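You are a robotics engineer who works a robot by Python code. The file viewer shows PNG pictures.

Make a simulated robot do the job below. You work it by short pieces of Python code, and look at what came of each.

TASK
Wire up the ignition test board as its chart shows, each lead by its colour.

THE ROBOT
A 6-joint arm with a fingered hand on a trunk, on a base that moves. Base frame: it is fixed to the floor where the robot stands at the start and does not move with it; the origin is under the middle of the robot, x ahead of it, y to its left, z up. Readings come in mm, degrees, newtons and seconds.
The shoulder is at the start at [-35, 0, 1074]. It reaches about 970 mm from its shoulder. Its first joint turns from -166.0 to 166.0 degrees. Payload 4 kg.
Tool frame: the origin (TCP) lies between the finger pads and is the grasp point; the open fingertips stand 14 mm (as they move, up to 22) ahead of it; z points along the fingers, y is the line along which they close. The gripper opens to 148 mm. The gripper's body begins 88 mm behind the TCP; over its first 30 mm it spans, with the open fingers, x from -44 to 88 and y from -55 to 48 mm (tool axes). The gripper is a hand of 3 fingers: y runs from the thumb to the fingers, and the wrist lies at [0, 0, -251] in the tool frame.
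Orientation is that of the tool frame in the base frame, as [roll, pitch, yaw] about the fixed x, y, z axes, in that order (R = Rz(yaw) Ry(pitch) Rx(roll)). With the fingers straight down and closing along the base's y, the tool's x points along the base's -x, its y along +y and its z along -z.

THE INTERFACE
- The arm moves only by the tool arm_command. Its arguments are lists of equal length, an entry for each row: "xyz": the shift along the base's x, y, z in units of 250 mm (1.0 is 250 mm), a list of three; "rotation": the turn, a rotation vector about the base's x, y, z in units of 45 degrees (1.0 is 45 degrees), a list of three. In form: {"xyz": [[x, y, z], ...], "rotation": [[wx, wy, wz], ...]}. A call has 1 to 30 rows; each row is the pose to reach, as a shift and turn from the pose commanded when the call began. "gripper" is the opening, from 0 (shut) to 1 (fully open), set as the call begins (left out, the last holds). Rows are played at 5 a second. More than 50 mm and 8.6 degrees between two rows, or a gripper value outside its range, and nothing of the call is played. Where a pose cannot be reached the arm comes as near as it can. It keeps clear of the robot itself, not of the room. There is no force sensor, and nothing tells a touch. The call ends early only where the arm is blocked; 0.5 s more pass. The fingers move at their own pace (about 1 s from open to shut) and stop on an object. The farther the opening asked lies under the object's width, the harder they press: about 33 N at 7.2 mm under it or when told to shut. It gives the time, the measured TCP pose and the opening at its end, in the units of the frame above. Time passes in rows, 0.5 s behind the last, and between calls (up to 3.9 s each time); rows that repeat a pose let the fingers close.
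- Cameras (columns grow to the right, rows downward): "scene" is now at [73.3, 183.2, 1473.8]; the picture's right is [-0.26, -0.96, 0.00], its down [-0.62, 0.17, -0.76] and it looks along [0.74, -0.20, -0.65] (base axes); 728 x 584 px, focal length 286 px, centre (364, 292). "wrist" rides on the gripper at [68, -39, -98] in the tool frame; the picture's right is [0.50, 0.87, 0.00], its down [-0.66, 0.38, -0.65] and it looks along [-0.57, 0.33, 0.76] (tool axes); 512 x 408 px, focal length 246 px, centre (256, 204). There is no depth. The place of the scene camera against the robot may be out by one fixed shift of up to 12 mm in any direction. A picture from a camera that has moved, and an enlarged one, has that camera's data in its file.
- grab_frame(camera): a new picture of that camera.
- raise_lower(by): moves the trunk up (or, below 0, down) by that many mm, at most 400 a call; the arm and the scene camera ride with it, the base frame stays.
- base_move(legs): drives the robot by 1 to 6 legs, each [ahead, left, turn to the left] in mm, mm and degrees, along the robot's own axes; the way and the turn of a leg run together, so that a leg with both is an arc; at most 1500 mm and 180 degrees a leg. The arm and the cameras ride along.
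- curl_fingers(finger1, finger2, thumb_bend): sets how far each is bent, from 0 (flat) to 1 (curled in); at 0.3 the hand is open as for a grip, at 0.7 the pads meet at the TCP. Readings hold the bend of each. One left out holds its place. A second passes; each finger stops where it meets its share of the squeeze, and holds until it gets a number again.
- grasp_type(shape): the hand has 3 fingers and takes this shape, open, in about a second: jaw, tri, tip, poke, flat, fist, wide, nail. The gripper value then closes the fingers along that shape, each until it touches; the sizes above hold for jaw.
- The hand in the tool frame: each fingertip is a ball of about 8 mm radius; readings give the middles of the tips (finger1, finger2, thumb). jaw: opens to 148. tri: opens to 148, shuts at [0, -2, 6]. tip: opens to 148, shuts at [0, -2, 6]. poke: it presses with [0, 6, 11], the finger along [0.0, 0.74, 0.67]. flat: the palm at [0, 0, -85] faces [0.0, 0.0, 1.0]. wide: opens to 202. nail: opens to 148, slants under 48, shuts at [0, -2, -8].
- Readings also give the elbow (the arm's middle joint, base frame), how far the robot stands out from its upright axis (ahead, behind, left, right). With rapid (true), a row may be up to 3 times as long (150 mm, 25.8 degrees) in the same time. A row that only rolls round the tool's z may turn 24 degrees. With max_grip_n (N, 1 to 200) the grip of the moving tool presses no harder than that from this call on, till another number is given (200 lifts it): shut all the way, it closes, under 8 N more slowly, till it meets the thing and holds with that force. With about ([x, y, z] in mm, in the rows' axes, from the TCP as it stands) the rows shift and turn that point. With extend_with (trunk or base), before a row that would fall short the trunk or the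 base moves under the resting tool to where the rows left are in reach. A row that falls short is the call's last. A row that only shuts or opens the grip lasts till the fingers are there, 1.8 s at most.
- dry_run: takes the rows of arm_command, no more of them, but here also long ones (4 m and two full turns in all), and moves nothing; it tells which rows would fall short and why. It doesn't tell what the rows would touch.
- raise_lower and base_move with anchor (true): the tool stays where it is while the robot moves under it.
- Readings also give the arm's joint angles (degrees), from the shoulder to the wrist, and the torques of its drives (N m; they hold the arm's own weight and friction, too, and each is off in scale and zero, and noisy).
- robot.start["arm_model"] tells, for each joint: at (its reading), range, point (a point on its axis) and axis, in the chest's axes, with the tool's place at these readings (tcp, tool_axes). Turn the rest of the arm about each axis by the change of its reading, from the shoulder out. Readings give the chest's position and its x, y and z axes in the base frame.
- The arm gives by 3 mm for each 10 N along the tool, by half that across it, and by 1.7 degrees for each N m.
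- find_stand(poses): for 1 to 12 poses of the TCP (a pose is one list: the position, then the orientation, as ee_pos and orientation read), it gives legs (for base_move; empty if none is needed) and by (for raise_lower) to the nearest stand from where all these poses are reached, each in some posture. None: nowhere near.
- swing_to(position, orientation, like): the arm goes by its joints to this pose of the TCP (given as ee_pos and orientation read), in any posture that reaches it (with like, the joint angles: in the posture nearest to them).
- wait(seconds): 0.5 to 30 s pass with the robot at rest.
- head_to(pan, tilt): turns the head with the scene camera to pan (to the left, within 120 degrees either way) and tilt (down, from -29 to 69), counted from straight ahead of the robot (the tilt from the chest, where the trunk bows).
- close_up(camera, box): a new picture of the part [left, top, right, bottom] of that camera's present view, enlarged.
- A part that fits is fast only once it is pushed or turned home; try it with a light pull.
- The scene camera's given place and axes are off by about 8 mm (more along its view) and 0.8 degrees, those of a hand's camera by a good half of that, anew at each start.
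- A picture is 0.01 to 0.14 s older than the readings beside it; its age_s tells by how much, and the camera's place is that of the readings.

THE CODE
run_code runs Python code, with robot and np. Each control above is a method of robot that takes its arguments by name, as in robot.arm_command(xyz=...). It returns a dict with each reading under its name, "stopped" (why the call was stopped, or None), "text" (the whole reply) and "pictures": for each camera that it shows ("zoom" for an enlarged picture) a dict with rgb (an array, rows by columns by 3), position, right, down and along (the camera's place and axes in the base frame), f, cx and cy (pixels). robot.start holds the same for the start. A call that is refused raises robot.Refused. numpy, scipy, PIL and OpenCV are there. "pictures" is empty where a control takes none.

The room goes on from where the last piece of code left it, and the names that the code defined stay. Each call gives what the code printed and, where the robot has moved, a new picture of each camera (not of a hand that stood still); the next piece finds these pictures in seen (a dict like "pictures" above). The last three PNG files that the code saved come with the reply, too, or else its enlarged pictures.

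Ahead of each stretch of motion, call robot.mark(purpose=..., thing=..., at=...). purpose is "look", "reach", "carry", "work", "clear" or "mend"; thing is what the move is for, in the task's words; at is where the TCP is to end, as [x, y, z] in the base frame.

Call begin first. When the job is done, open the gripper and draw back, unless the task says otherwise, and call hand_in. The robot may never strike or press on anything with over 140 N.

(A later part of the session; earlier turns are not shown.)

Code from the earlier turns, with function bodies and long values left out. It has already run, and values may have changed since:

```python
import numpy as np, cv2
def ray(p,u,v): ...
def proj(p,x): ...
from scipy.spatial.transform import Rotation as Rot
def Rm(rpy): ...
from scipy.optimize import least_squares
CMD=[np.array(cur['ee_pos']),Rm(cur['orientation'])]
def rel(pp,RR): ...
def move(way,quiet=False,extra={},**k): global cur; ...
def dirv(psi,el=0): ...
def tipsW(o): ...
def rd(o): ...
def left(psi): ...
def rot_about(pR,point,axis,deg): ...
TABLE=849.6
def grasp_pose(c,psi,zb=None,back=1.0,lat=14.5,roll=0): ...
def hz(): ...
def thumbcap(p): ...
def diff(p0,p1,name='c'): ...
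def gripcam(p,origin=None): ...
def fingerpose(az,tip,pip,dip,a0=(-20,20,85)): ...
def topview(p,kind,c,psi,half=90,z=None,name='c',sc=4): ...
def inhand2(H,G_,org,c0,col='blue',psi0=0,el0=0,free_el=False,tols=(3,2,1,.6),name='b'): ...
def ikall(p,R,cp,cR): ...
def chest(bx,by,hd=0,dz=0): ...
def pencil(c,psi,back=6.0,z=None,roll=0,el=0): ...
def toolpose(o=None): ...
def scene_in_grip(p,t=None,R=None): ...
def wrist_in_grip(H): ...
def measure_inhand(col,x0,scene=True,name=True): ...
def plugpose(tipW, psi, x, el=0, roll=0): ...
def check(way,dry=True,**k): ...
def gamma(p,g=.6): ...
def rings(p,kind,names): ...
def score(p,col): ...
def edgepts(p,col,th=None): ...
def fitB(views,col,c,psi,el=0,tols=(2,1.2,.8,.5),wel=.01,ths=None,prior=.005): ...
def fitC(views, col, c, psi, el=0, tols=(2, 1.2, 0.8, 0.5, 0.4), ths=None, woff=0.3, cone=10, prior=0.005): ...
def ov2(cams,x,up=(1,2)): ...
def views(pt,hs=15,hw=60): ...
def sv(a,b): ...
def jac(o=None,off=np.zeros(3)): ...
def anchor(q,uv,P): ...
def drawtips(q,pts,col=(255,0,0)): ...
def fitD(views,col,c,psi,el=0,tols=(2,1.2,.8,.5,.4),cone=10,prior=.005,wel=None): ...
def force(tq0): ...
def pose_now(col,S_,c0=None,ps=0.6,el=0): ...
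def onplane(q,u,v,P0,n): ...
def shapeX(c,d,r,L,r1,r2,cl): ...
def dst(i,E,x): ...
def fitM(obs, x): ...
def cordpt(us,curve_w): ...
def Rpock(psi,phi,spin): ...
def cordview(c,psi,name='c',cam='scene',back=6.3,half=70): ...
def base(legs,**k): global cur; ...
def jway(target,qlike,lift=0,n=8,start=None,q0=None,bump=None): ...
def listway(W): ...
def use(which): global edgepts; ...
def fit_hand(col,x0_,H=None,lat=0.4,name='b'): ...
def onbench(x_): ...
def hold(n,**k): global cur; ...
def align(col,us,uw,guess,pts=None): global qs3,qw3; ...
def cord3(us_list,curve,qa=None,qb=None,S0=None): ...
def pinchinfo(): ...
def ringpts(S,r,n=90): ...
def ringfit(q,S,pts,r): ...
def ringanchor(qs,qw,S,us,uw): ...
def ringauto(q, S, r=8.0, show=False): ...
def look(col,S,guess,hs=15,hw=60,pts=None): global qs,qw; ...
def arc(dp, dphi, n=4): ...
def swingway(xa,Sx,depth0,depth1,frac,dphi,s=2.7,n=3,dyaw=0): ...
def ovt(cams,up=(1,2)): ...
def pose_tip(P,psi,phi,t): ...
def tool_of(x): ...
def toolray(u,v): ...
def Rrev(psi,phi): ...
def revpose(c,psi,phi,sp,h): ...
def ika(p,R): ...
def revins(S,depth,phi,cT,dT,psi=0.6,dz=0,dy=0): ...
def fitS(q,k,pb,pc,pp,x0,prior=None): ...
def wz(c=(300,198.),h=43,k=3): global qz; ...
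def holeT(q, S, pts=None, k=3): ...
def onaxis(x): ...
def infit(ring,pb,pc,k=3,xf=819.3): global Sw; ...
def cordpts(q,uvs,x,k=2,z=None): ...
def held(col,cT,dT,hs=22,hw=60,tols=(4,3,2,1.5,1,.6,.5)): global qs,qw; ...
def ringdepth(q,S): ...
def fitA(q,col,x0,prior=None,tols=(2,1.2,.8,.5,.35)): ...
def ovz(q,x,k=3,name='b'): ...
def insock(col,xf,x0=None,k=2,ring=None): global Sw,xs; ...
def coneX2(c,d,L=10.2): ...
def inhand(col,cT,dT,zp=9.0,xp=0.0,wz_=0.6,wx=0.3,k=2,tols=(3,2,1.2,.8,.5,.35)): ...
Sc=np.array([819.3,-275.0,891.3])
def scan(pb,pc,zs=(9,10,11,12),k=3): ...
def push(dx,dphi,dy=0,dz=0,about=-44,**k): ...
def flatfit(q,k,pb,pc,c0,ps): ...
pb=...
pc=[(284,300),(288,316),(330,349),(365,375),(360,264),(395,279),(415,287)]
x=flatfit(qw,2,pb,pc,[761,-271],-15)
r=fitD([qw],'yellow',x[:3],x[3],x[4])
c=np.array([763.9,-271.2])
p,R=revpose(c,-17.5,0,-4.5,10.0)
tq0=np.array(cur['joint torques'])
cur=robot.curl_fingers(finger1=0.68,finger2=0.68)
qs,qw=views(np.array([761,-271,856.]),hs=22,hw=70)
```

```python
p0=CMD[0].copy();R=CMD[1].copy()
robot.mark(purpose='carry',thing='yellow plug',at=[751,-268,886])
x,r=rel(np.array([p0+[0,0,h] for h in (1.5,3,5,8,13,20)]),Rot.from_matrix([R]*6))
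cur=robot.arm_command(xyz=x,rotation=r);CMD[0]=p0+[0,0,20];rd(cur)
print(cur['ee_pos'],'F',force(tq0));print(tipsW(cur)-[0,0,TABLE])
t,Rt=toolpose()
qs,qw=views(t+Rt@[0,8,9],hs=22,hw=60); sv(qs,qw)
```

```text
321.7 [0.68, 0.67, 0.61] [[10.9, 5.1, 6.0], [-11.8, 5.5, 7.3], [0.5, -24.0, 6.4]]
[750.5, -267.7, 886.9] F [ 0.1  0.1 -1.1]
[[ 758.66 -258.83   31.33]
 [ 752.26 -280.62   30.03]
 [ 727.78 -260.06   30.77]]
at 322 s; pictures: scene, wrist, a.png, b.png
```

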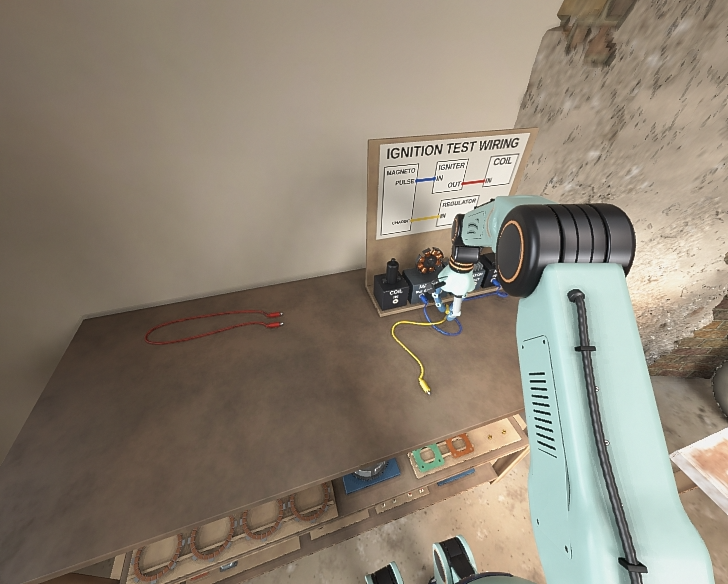

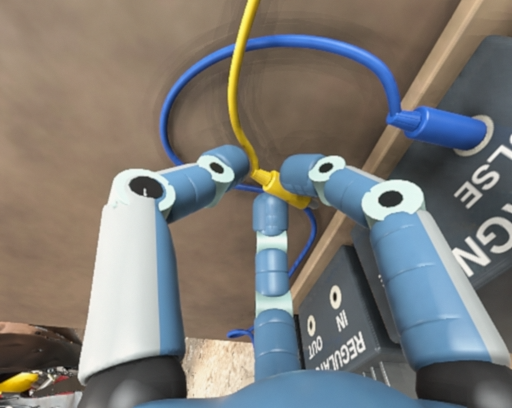

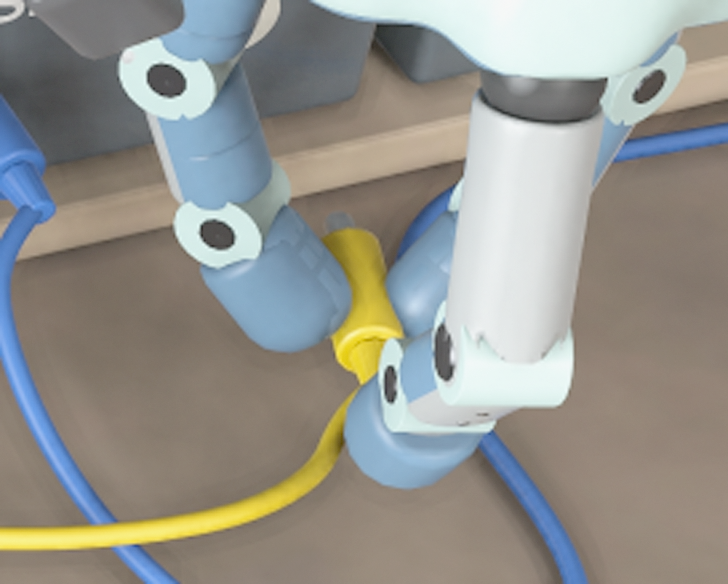

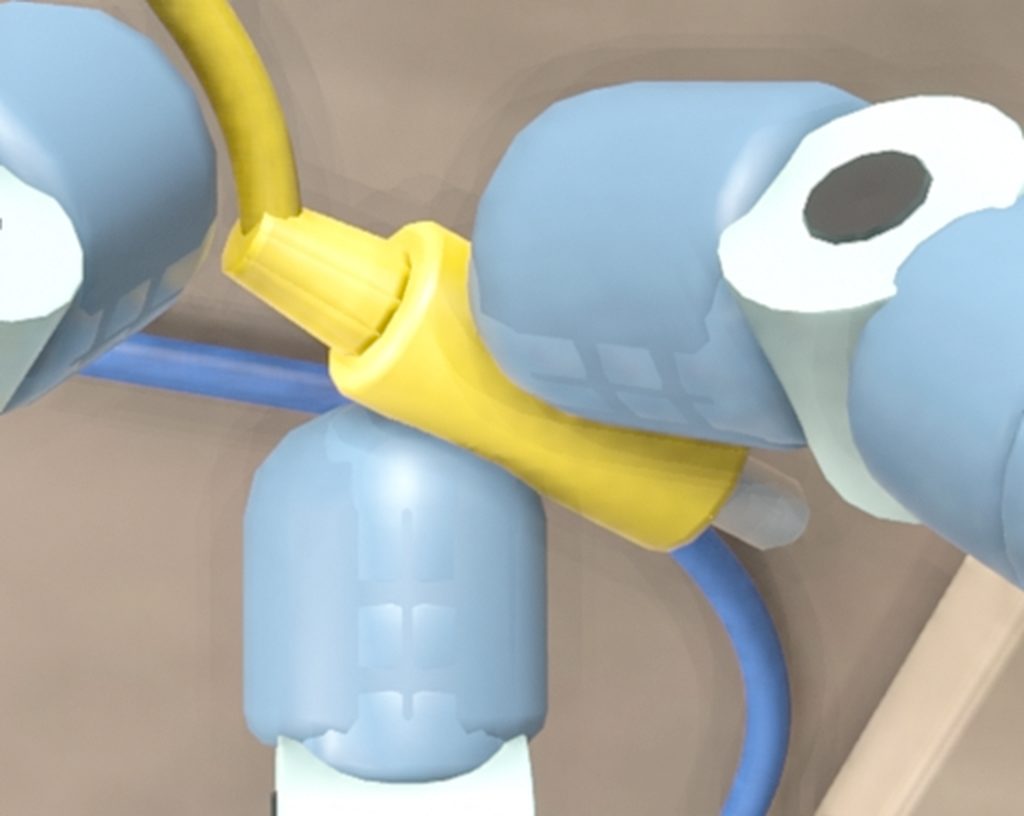

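```python
qz=qw;t,Rt=toolpose();Sw=Sc.copy();print(Sc)
x0=np.r_[t+Rt@[0,11,10],-17.5,0]
pb=[(330,375),(342,396),(400,423),(470,455),(540,494),(600,524),(650,548),(672,549),(700,534),(722,507),(740,478),(748,455),(465,241),(438,224),(415,223)]
pc=[(224,252),(226,272),(280,311),(320,339),(304,209),(345,224),(380,237)]
res=scan(pb,pc,zs=(8,9,10,11,12),k=2)
r=fitD([qw,qs],'yellow',res[3][:3],res[3][3],res[3][4],tols=(1,.6,.4));print(r);tool_of(r[0])
r=fitD([qw],'yellow',res[3][:3],res[3][3],res[3][4],tols=(1,.6,.4));print(r);tool_of(r[0])
```

```text
[ 819.3 -275.   891.3]
None [-19.9   -1.35] 0.096 tool [1.75 9.29 9.77] [-0.04  1.    0.03] cone end [  2.76 -13.88   9.1 ] tip-S [-38.5   -1.38 -14.64]
8 [-21.9   -5.11] 0.117 tool [2.76 8.44 8.05] [-0.08  0.99  0.09] cone end [  4.57 -14.59   5.87] tip-S [-39.37  -0.85 -14.38]
9 [-20.74  -2.88] 0.1 tool [2.18 8.91 9.03] [-0.06  1.    0.06] cone end [  3.53 -14.21   7.75] tip-S [-38.86  -1.15 -14.5 ]
10 [-19.62  -0.84] 0.095 tool [1.61 9.4  9.99] [-0.04  1.    0.02] cone end [  2.51 -13.78   9.53] tip-S [-38.39  -1.44 -14.67]
11 [-18.19   1.75] 0.107 tool [ 1.05  9.9  10.95] [-0.01  1.   -0.03] cone end [  1.37 -13.29  11.54] tip-S [-37.91  -1.6  -14.62]
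12 [-16.45   4.84] 0.134 tool [ 0.49 10.39 11.89] [ 0.02  1.   -0.08] cone end [  0.11 -12.74  13.73] tip-S [-37.47  -1.62 -14.36]
(array([ 760.69, -270.64,  874.36,  -15.41,    6.29]), 0.17, [420, 129])
plug in tool [ 0.24 10.54 12.59] [ 0.03  0.99 -0.1 ] tip above bench 27.27331351640646
(array([ 760.3 , -269.64,  875.72,  -17.86,    1.63]), 0.14, [415])
plug in tool [ 1.08  9.88 11.23] [-0.01  1.   -0.02] tip above bench 26.77041699930328
at 322 s; pictures: none, as the robot has not moved
```

```python
cT=np.array([1.05,9.9,10.95]);dT=np.array([-0.01,1,-0.03]);dT/=np.linalg.norm(dT)
p,R=revins(Sc,-4.5,10,cT,dT);print(p)
robot.mark(purpose='carry',thing='yellow plug',at=p.round(0).tolist())
o=move([(p-[-0.8,-0.4,1.2],R)],step=9,astep=4)
tq0=np.array(cur['joint torques'])
wz((288,196),54,3)
```

```text
[ 781.42 -276.22  895.86]
t 323.5 pos [781.1, -277.7, 894.5] err [-1.12 -1.88 -0.16] aerr [ 0.2 -0.1 -0.2] 
 q [23.4, 39.6, 0.0, 73.7, 10.5, 49.0, -29.2] tips [[10.9, 5.1, 6.0], [-11.8, 5.5, 7.3], [0.5, -24.0, 6.4]] [0.68, 0.67, 0.61] base [200.5, -43.6, 0.4] chest [135.5, -42.2, 1079.1]
at 323 s; pictures: scene, wrist, b.png
```

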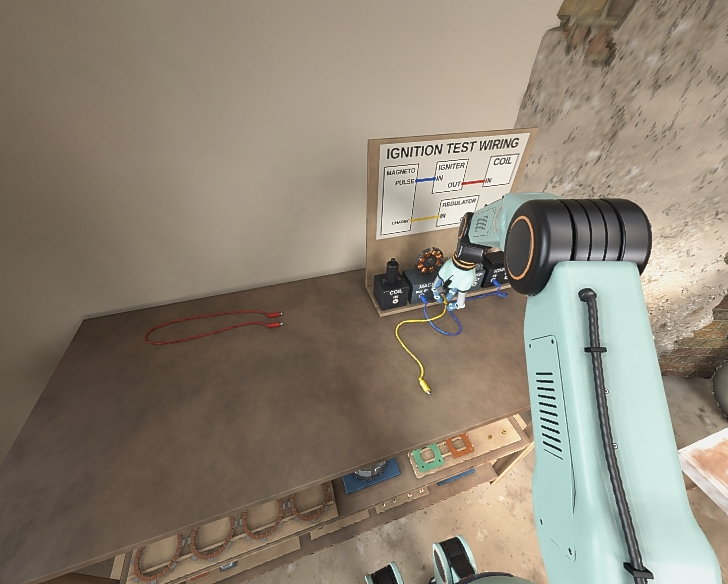

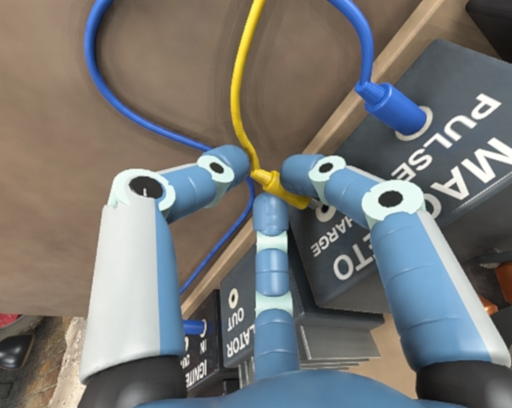

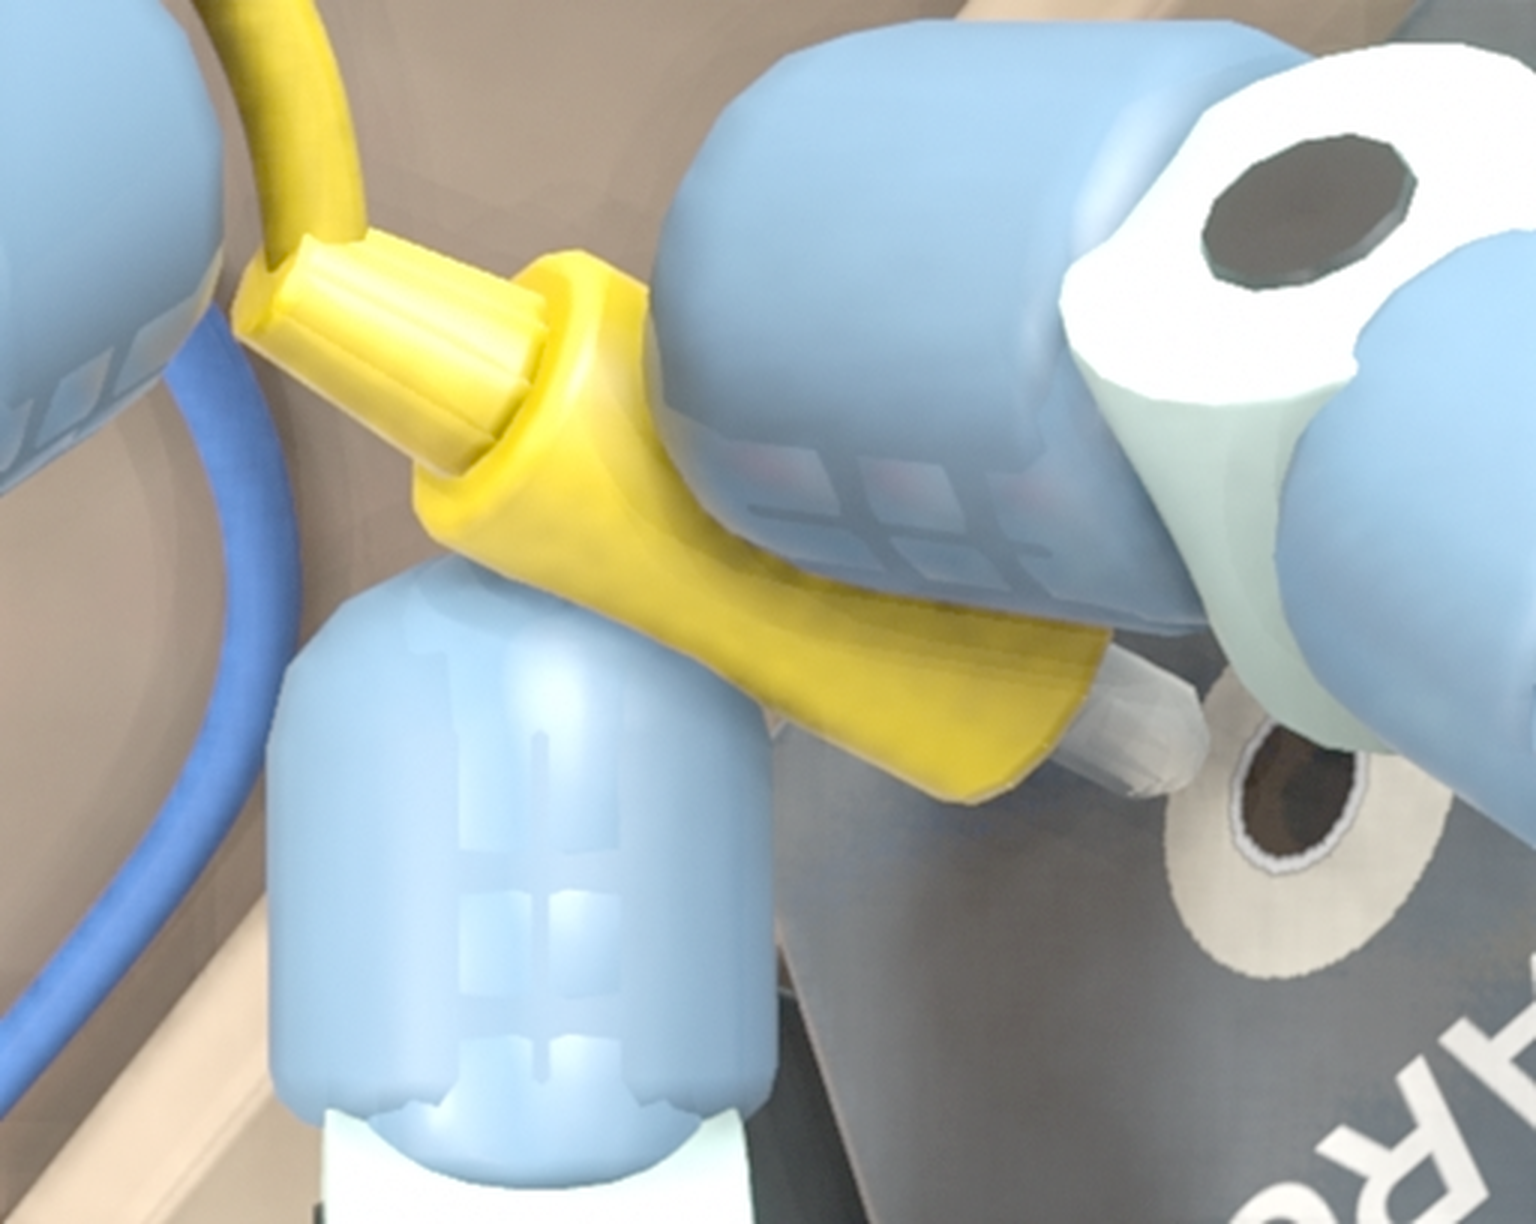

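```python
t,Rt=toolpose()
ring=[(1166,830),(1172,885),(1195,935),(1230,966),(1275,979),(1325,968),(1375,938),(1415,893),(1440,845),(1451,800),(1205,700),(1222,672)]
b=ringfit(qz,Sc,np.array(ring,float)/3,8.1);o_,d_=ray(qz,*b[0]);Sw=o_+d_*(819.0-o_[0])/d_[0];print(b,Sw)
pb=[(414,490),(418,520),(440,542),(520,581),(620,625),(720,677),(820,728),(900,773),(950,798),(985,798),(1030,771),(1070,725),(1100,672),(1110,640),(645,286),(590,252),(555,254)]
pc=[(234,305),(238,338),(320,391),(400,440),(375,229),(440,254),(500,276)]
x0=np.r_[t+Rt@cT,0.6,11]
res=scan(pb,pc,zs=(10,11,12),k=3)
```

```text
(array([435.17, 263.54]), array([0.9, 0.5, 0.1, 0.6, 0.2, 0.3, 0.8, 1.4, 1.4, 0.5, 1. , 1.6])) [ 819.   -273.04  892.52]
None [-1.1  10.41] 0.104 tool [ 3.02 11.07 10.45] [-0.03  1.   -0.01] cone end [  3.61 -12.12  10.58] tip-S [-3.36 -1.94 -2.35]
10 [ 7.46 23.51] 0.193 tool [ 3.27 10.92 10.25] [ 0.11  0.97 -0.23] cone end [  0.63 -11.49  15.65] tip-S [-5.19  1.37  2.67]
11 [-0.3  11.87] 0.105 tool [ 2.71 11.34 10.97] [-0.01  1.   -0.03] cone end [  2.97 -11.85  11.69] tip-S [-3.11 -1.94 -2.26]
12 [ 1.56 15.13] 0.123 tool [ 2.16 11.82 11.91] [ 0.02  1.   -0.09] cone end [  1.69 -11.28  13.95] tip-S [-2.76 -1.79 -1.88]
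at 323 s; pictures: none, as the robot has not moved
```

```python
def camf(q,P): return np.array([q['right'],q['down'],q['along']])@(P-q['position'])
print('now cam in tool',Rt.T@(qz['position']-t),Rt.T@qz['along'])
print('plug in cam now',camf(qz,res[2][:3]),camf(qz,res[0][:3]))
print('before',camf(qw,np.array([760.3,-269.64,875.72])))
print('S in cam',camf(qz,Sw),camf(qz,Sc))
# ring size -> depth
for xf in (817,818,819,820,821):
    Sx=o_+d_*(xf-o_[0])/d_[0]
    b2=ringfit(qz,Sx,np.array(ring,float)/3,8.1);print(xf,Sx,np.sqrt((b2[1]**2).mean()).round(2))
o=robot.wait(seconds=0.5) if False else None
g=robot.grab_frame(camera='wrist');print(g.keys());print(g['pictures']['wrist']['position'],g.get('ee_pos'))
print(cur['pictures']['wrist']['position'],cur['ee_pos'])
```

```text
now cam in tool [ 66.49 -47.   -99.4 ] [-0.56  0.33  0.76]
plug in cam now [ 18.02  -7.7  138.82] [ 17.95  -7.66 138.16]
before [ 17.97  -7.82 139.22]
S in cam [ 40.95   2.68 144.55] [ 40.01   3.18 146.63]
817 [ 817.   -271.84  894.32] 0.89
818 [ 818.   -272.44  893.42] 0.62
819 [ 819.   -273.04  892.52] 0.52
820 [ 820.   -273.63  891.62] 0.54
821 [ 821.   -274.23  890.72] 0.81
dict_keys(['stopped', 'text', 'taken', 'pictures'])
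[ 725.9 -208.3  983.7] None
Traceback (most recent call last):
  File "code289", line 13, in <module>
    print(cur['pictures']['wrist']['position'],cur['ee_pos'])
          ~~~~~~~~~~~~~~~^^^^^^^^^
KeyError: 'wrist'
at 323 s; pictures: none, as the robot has not moved
```

```python
PC=np.array([18.0,-7.75,139.0]) # plug centre in the camera frame
def camR(q): return np.array([q['right'],q['down'],q['along']]).T
DC=camR(qz).T@dirv(res[2][3],res[2][4])
Sw=o_+d_*(819.3-o_[0])/d_[0]
e0=np.array(cur['ee_pos'])
robot.mark(purpose='work',thing='yellow plug into MAGNETO CHARGE',at=[784,-276,896])
o=move([(CMD[0]+[2.6,1.6,1.7],CMD[1])],step=1.8)
print('moved',np.array(cur['ee_pos'])-e0,'F',force(tq0));wz((288,196),54,3)
c_=qz['position']+camR(qz)@PC;d2=camR(qz)@DC;print('tip-S if unmoved',c_+22.2*d2-Sw)
```

```text
t 324.3 pos [785.9, -274.0, 896.1] err [ 1.08  0.22 -0.26] aerr [ 0.2 -0.1 -0.2] 
 q [23.1, 39.8, 0.0, 72.9, 10.3, 49.6, -28.7] tips [[10.9, 5.1, 6.0], [-11.8, 5.5, 7.3], [0.5, -24.0, 6.4]] [0.68, 0.67, 0.61] base [200.5, -43.6, 0.4] chest [135.7, -42.1, 1079.1]
moved [4.8 3.7 1.6] F [-0.2 -0.6  0.4]
tip-S if unmoved [0.43 0.04 0.69]
at 324 s; pictures: scene, wrist, b.png
```

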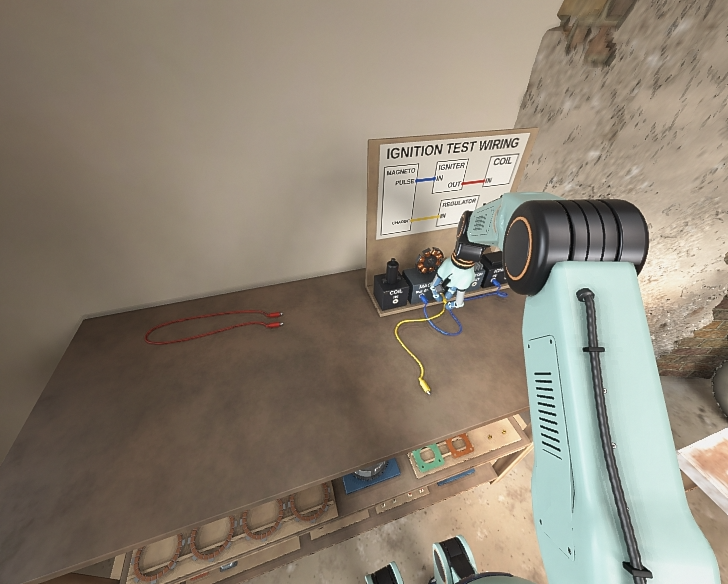

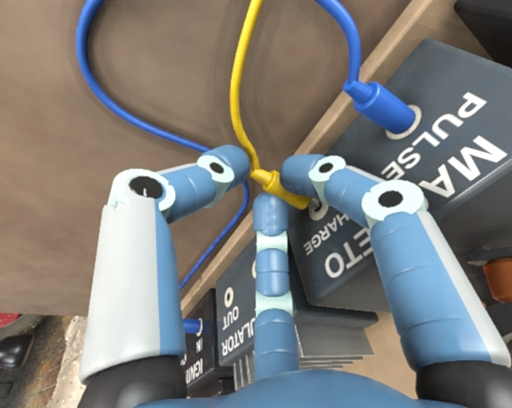

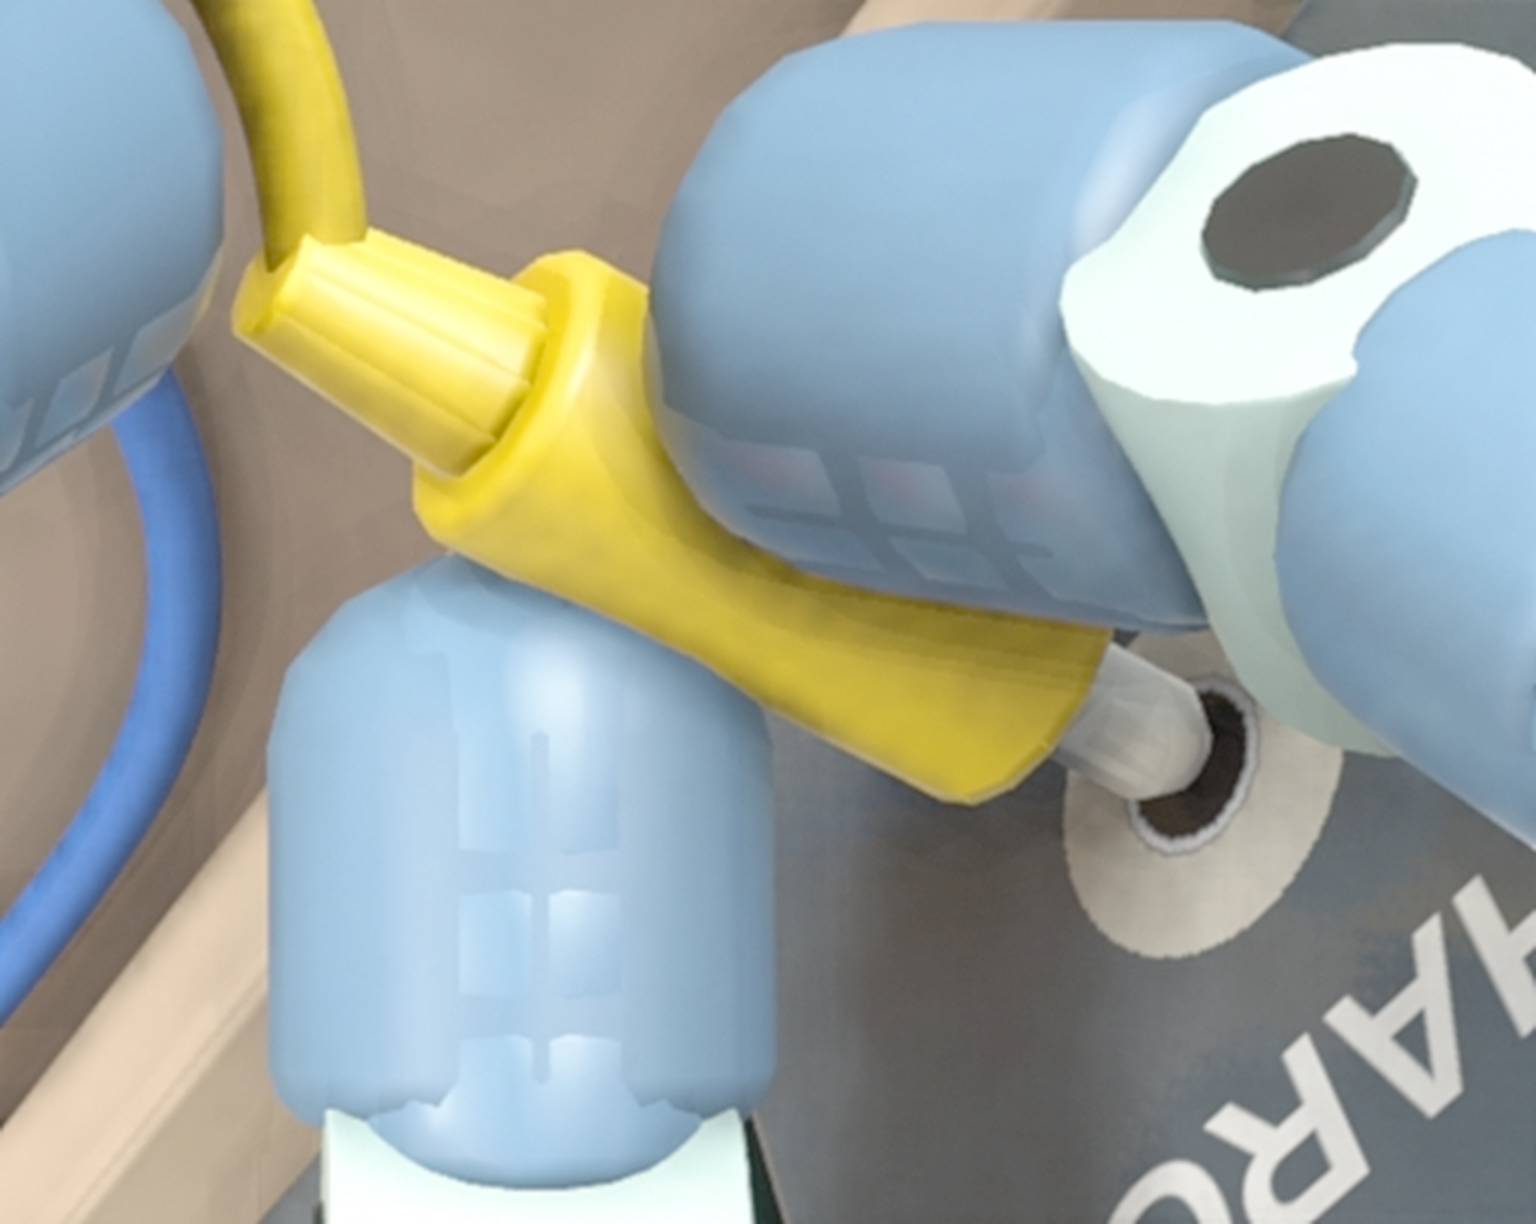

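```python
def relS(ring,k=3,r=8.1,xs=None):
    global Sw
    b=ringfit(qz,Sw,np.array(ring,float)/k,r);o_,d_=ray(qz,*b[0]);s0=(Sw-o_)@d_/(d_@d_)
    out=[]
    for ds in np.arange(-4,4.1,.5):
        Sx=o_+d_*s0+d_/np.linalg.norm(d_)*ds
        def f(x):
            P=np.array([proj(qz,p) for p in ringpts(Sx,r,360)])+x
            return np.array([np.linalg.norm(P-p,axis=1).min() for p in np.array(ring,float)/k])
        s=least_squares(f,[0.,0.]);out.append((np.sqrt((s.fun**2).mean()),ds))
    print('best ds',min(out))
    Sn=o_+d_*s0;print('S on ray',Sn,'ray',d_/np.linalg.norm(d_));return Sn
ring=[(1063,810),(1069,865),(1092,915),(1127,946),(1172,958),(1222,946),(1270,913),(1308,865),(1332,810),(1340,765),(1150,632)]
Sn=relS(ring);print('tip-S',c_+22.2*d2-Sn)
```

```text
best ds (np.float64(0.7655036265708142), np.float64(2.0))
S on ray [ 819.96 -273.5   893.14] ray [ 0.66 -0.42 -0.62]
tip-S [-0.23  0.33 -0.2 ]
at 324 s; pictures: none, as the robot has not moved
```

```python
Sw=Sn.copy();tq0=np.array(cur['joint torques'])
e0=np.array(cur['ee_pos'])
o=move([(CMD[0]+[3.0,0,0.4],CMD[1])],step=1.5)
print('moved',np.array(cur['ee_pos'])-e0,'F',force(tq0));wz((288,196),54,3)
c_=qz['position']+camR(qz)@PC;d2=camR(qz)@DC;print('tip-S if unmoved',c_+22.2*d2-Sw)
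```

```text
t 325.3 pos [787.1, -274.4, 897.8] err [-0.72 -0.18  1.04] aerr [ 0.2 -0.1 -0.2] 
 q [23.0, 40.1, 0.0, 72.2, 10.2, 50.0, -28.4] tips [[10.9, 5.1, 6.0], [-11.8, 5.5, 7.3], [0.5, -24.0, 6.4]] [0.68, 0.67, 0.61] base [200.5, -43.6, 0.4] chest [135.5, -42.1, 1079.1]
moved [ 1.2 -0.4  1.7] F [1.3 0.1 0.8]
tip-S if unmoved [0.65 0.65 0.56]
at 325 s; pictures: scene, wrist, b.png
```

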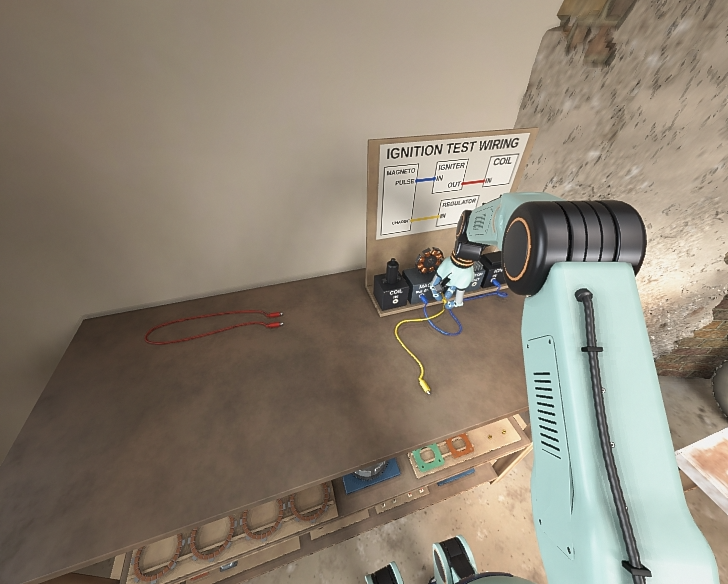

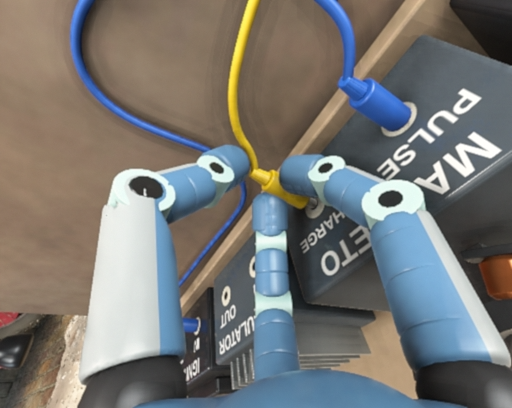

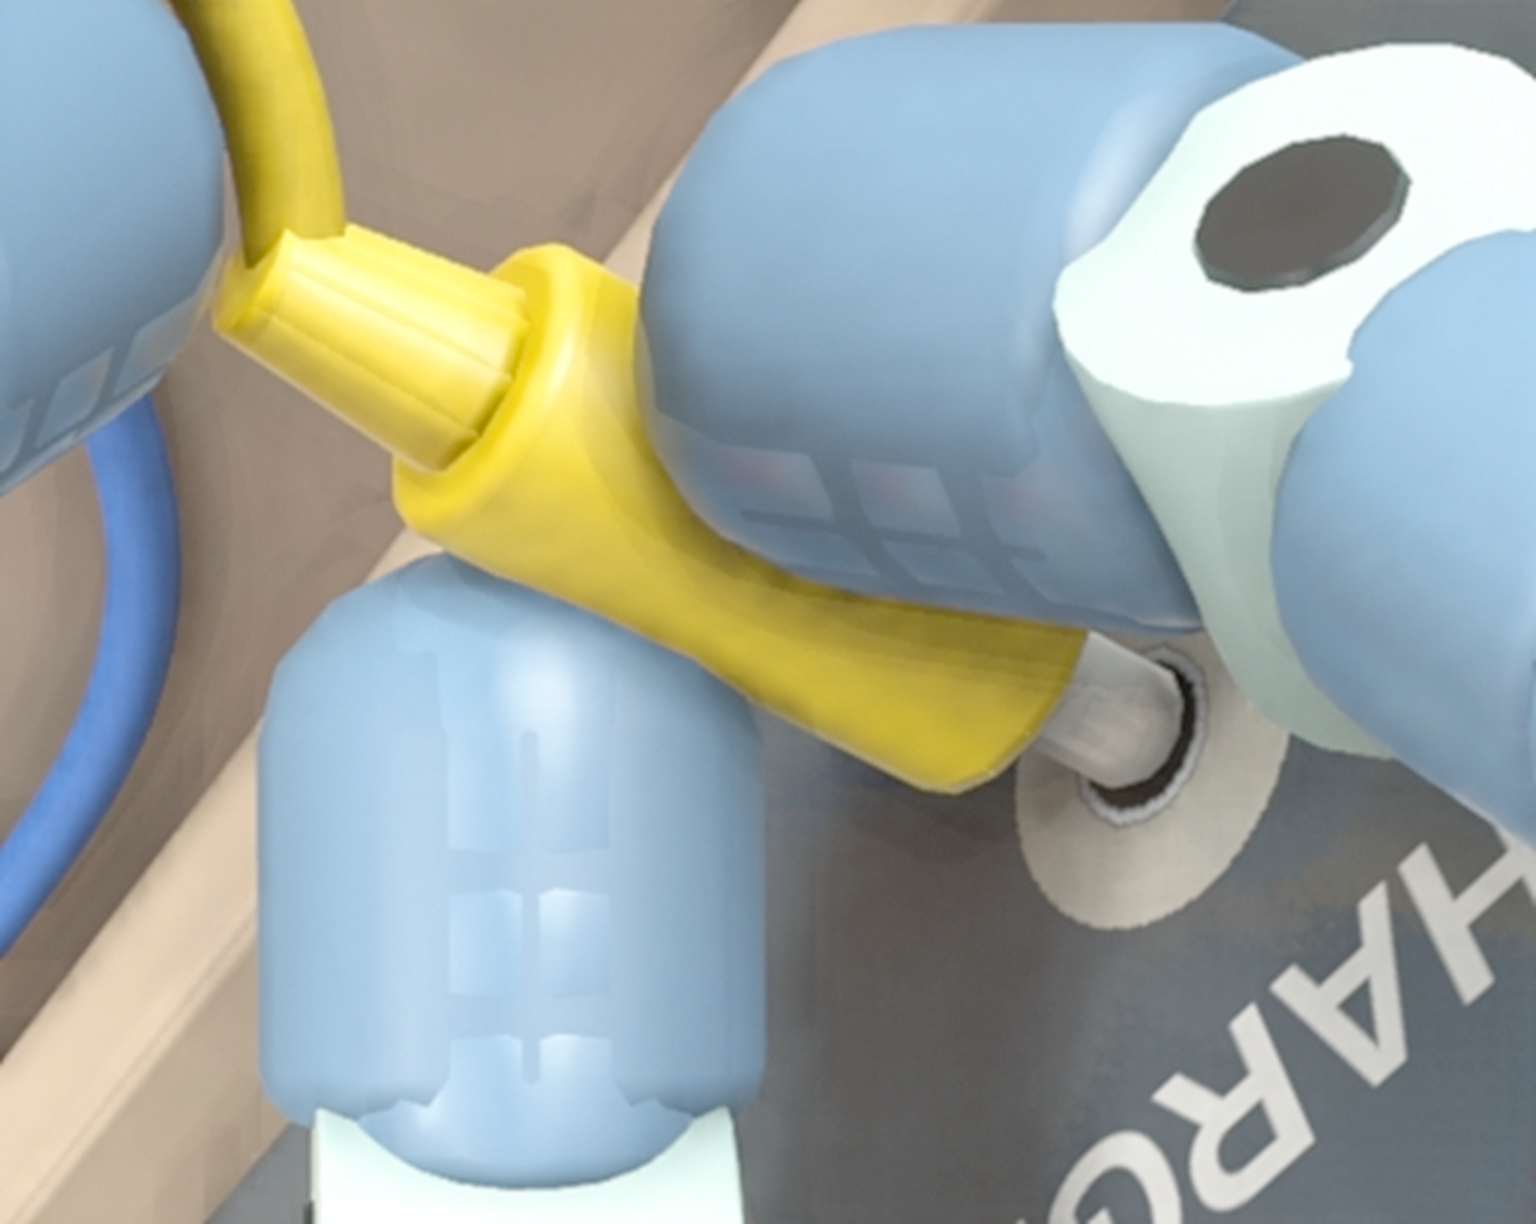

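```python
ring=[(1016,790),(1024,845),(1047,892),(1080,920),(1120,929),(1168,917),(1215,885),(1252,838),(1277,785),(1287,740)]
Sn=relS(ring)
t,Rt=toolpose()
pb=[(393,475),(398,512),(420,533),(500,574),(600,620),(700,668),(800,721),(890,768),(935,791),(965,791),(1005,767),(1045,720),(1075,668),(1087,635),(635,284),(570,247),(535,246)]
pc=[(216,300),(218,328),(300,381),(385,435),(352,224),(420,249),(485,273)]
x0=np.r_[c_,0.6,11];Sw=Sn.copy()
def scanC(pb,pc,ds=(137,138,139,140),k=3):
    res=[]
    for zz in (None,)+tuple(ds):
        x,fu=fitS(qz,k,pb,pc,[],x0,prior=None if zz is None else (lambda x:[camf(qz,x[:3])[2]-zz]));d=dirv(x[3],x[4]);res.append(x)
        cc=camf(qz,x[:3]);T=C2T(x[:3]);ce=C2T(x[:3]-23.2*d)
        print(zz,x[3:],np.sqrt((fu**2).mean()).round(3),'cam',cc,'tool',T,'cone end',ce,'tip-S',x[:3]+22.2*d-Sw)
    return res
# fixed hand-eye from the pick-up picture (plug on the bench at a known height)
CT_R=Rm([0,0,0])
CT_R=Rt.T@camR(qz);CT_p=np.array([1.05,9.9,10.95])-CT_R@PC
def C2T(P): return CT_p+CT_R@camf(qz,P)
print(CT_p)
res=scanC(pb,pc)
```

```text
best ds (np.float64(0.5249066398104101), np.float64(-1.0))
S on ray [ 819.04 -273.65  892.31] ray [ 0.64 -0.43 -0.64]
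[ 65.08 -48.09 -99.69]
None [-0.8 11. ] 0.123 cam [ 17.24  -8.   139.08] tool [ 0.78  9.18 11.17] cone end [  1.24 -14.01  11.54] tip-S [0.95 0.37 0.78]
137 [-2.97  7.03] 0.139 cam [ 17.03  -7.89 137.06] tool [1.74 8.37 9.56] cone end [  3.08 -14.75   8.33] tip-S [0.09 0.48 0.71]
138 [-2.03  8.78] 0.126 cam [ 17.13  -7.94 138.03] tool [ 1.28  8.76 10.33] cone end [  2.24 -14.41   9.8 ] tip-S [0.53 0.39 0.68]
139 [-0.9  10.81] 0.121 cam [ 17.23  -7.99 139.  ] tool [ 0.82  9.15 11.11] cone end [  1.32 -14.05  11.4 ] tip-S [0.92 0.37 0.76]
140 [ 0.59 13.42] 0.125 cam [ 17.34  -8.06 139.97] tool [ 0.37  9.53 11.88] cone end [  0.27 -13.63  13.23] tip-S [1.23 0.49 1.05]
at 325 s; pictures: none, as the robot has not moved
```

```python
e0=np.array(cur['ee_pos'])
o=move([(CMD[0]+[0.3,0,4.3],CMD[1])],step=1.5)
print('moved',np.array(cur['ee_pos'])-e0,'F',force(tq0));wz((288,196),54,3)
print('tips-S',(tipsW(cur)-Sw).round(1).tolist())
```

```text
t 326.2 pos [786.8, -275.0, 901.3] err [-1.32 -0.78  0.24] aerr [ 0.2 -0.1 -0.2] 
 q [23.0, 39.9, 0.0, 72.0, 10.1, 50.4, -28.4] tips [[9.9, 5.3, 6.4], [-11.8, 5.5, 7.3], [0.5, -24.0, 6.4]] [0.68, 0.67, 0.61] base [200.5, -43.6, 0.4] chest [135.6, -42.1, 1079.1]
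moved [-0.3 -0.6  3.5] F [ 0.2 -0.3  1.1]
tips-S [[-26.0, 8.6, 3.7], [-25.5, -13.1, 2.7], [-54.7, -1.0, -1.5]]
at 326 s; pictures: scene, wrist, b.png
```

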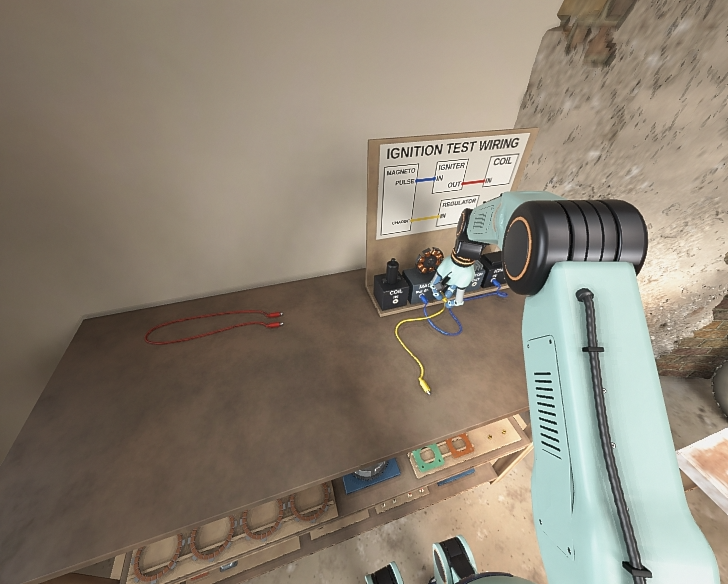

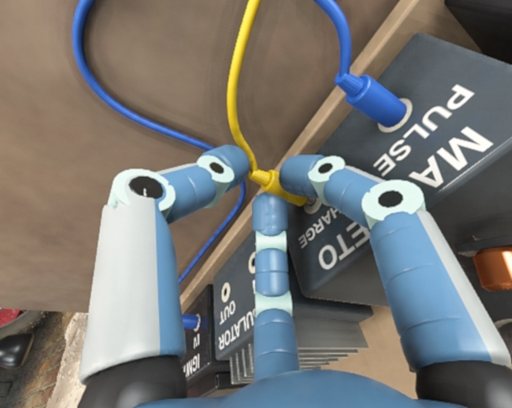

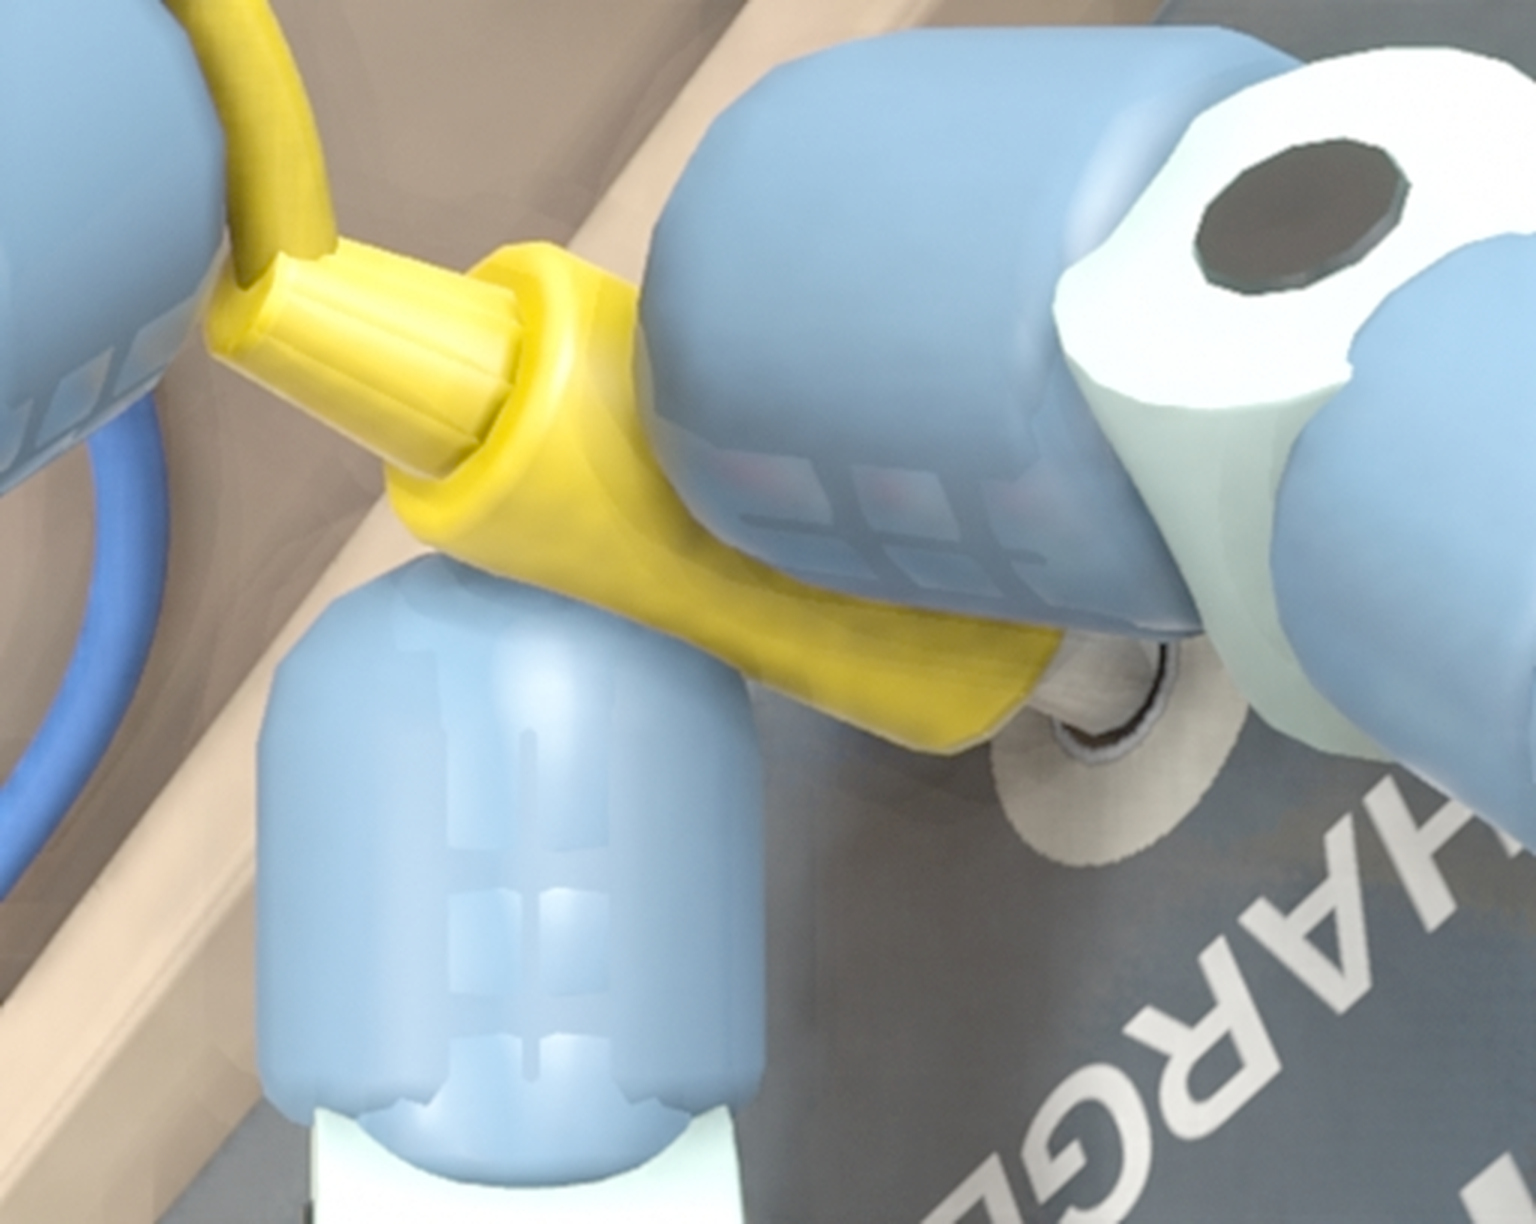

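```python
ring=[(992,750),(1000,795),(1022,835),(1052,858),(1090,866),(1135,855),(1178,827),(1213,785),(1238,735),(1247,710)]
Sw=relS(ring)
pb=[(386,480),(394,512),(418,536),(500,571),(600,612),(700,652),(800,695),(880,729),(925,750),(955,751),(995,731),(1030,690),(1058,640),(635,284),(560,246),(520,245),(485,262)]
pc=[(207,318),(212,352),(300,402),(385,452),(340,238),(410,258),(460,273)]
x0=np.r_[res[3][:3],0.6,2]
res=scanC(pb,pc)
```

```text
best ds (np.float64(0.4179666251521171), np.float64(1.5))
S on ray [ 818.37 -274.08  891.93] ray [ 0.63 -0.42 -0.65]
None [-0.98  3.57] 0.097 cam [ 16.9   -8.81 139.57] tool [ 0.86  8.72 12.07] cone end [  1.44 -14.32   9.44] tip-S [1.46 0.18 0.13]
137 [-2.76  0.18] 0.123 cam [ 16.67  -8.67 137.05] tool [ 2.07  7.76 10.07] cone end [  3.37 -15.06   6.08] tip-S [0.17 0.68 0.63]
138 [-2.1   1.47] 0.107 cam [ 16.75  -8.73 138.04] tool [ 1.6   8.13 10.85] cone end [  2.63 -14.78   7.38] tip-S [0.68 0.47 0.42]
139 [-1.41  2.77] 0.097 cam [ 16.84  -8.78 139.01] tool [ 1.13  8.51 11.63] cone end [  1.89 -14.49   8.67] tip-S [1.18 0.27 0.22]
140 [-0.59  4.26] 0.096 cam [ 16.94  -8.84 139.99] tool [ 0.66  8.89 12.41] cone end [  1.08 -14.19  10.05] tip-S [1.67 0.13 0.1 ]
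at 326 s; pictures: none, as the robot has not moved
```

```python
e0=np.array(cur['ee_pos'])
def lean(dphi,dx=0,dy=0,dz=0,pt=(0,5.4,8.9),astep=2,**k):
    P=CMD[0]+CMD[1]@np.array(pt,float)
    n=max(int(np.ceil(abs(dphi)/astep)),1)
    way=[]
    for i in range(1,n+1):
        p,R=rot_about((CMD[0],CMD[1]),P,left(0.6),-dphi*i/n);way.append((p+np.array([dx,dy,dz])*i/n,R))
    o=move(way,step=2,astep=astep,**k)
    print('F',force(tq0));wz((288,196),54,3);print('tips-S',(tipsW(cur)-Sw).round(1).tolist())
print(CMD[1]@[0,0,1],rot_about((CMD[0],CMD[1]),CMD[0],left(0.6),-10)[1]@[0,0,1])
lean(10,dx=0.9,dz=1.0,dy=0.3)
```

```text
[ 0.17  0.   -0.98] [ 0.34  0.   -0.94]
t 328.0 pos [787.1, -274.5, 901.8] err [-0.67 -0.56  1.05] aerr [-0.2 -0.1  0. ] 
 q [24.4, 35.0, 0.0, 83.7, 20.7, 35.5, -39.0] tips [[9.9, 5.3, 6.4], [-9.4, 5.1, 6.4], [0.5, -24.0, 6.4]] [0.68, 0.68, 0.61] base [200.5, -43.6, 0.4] chest [135.6, -42.1, 1079.1]
F [ 1.1 -0.6 -2.2]
tips-S [[-24.2, 9.5, 5.6], [-24.2, -9.8, 5.6], [-51.6, -0.2, -4.4]]
at 328 s; pictures: scene, wrist, b.png
```

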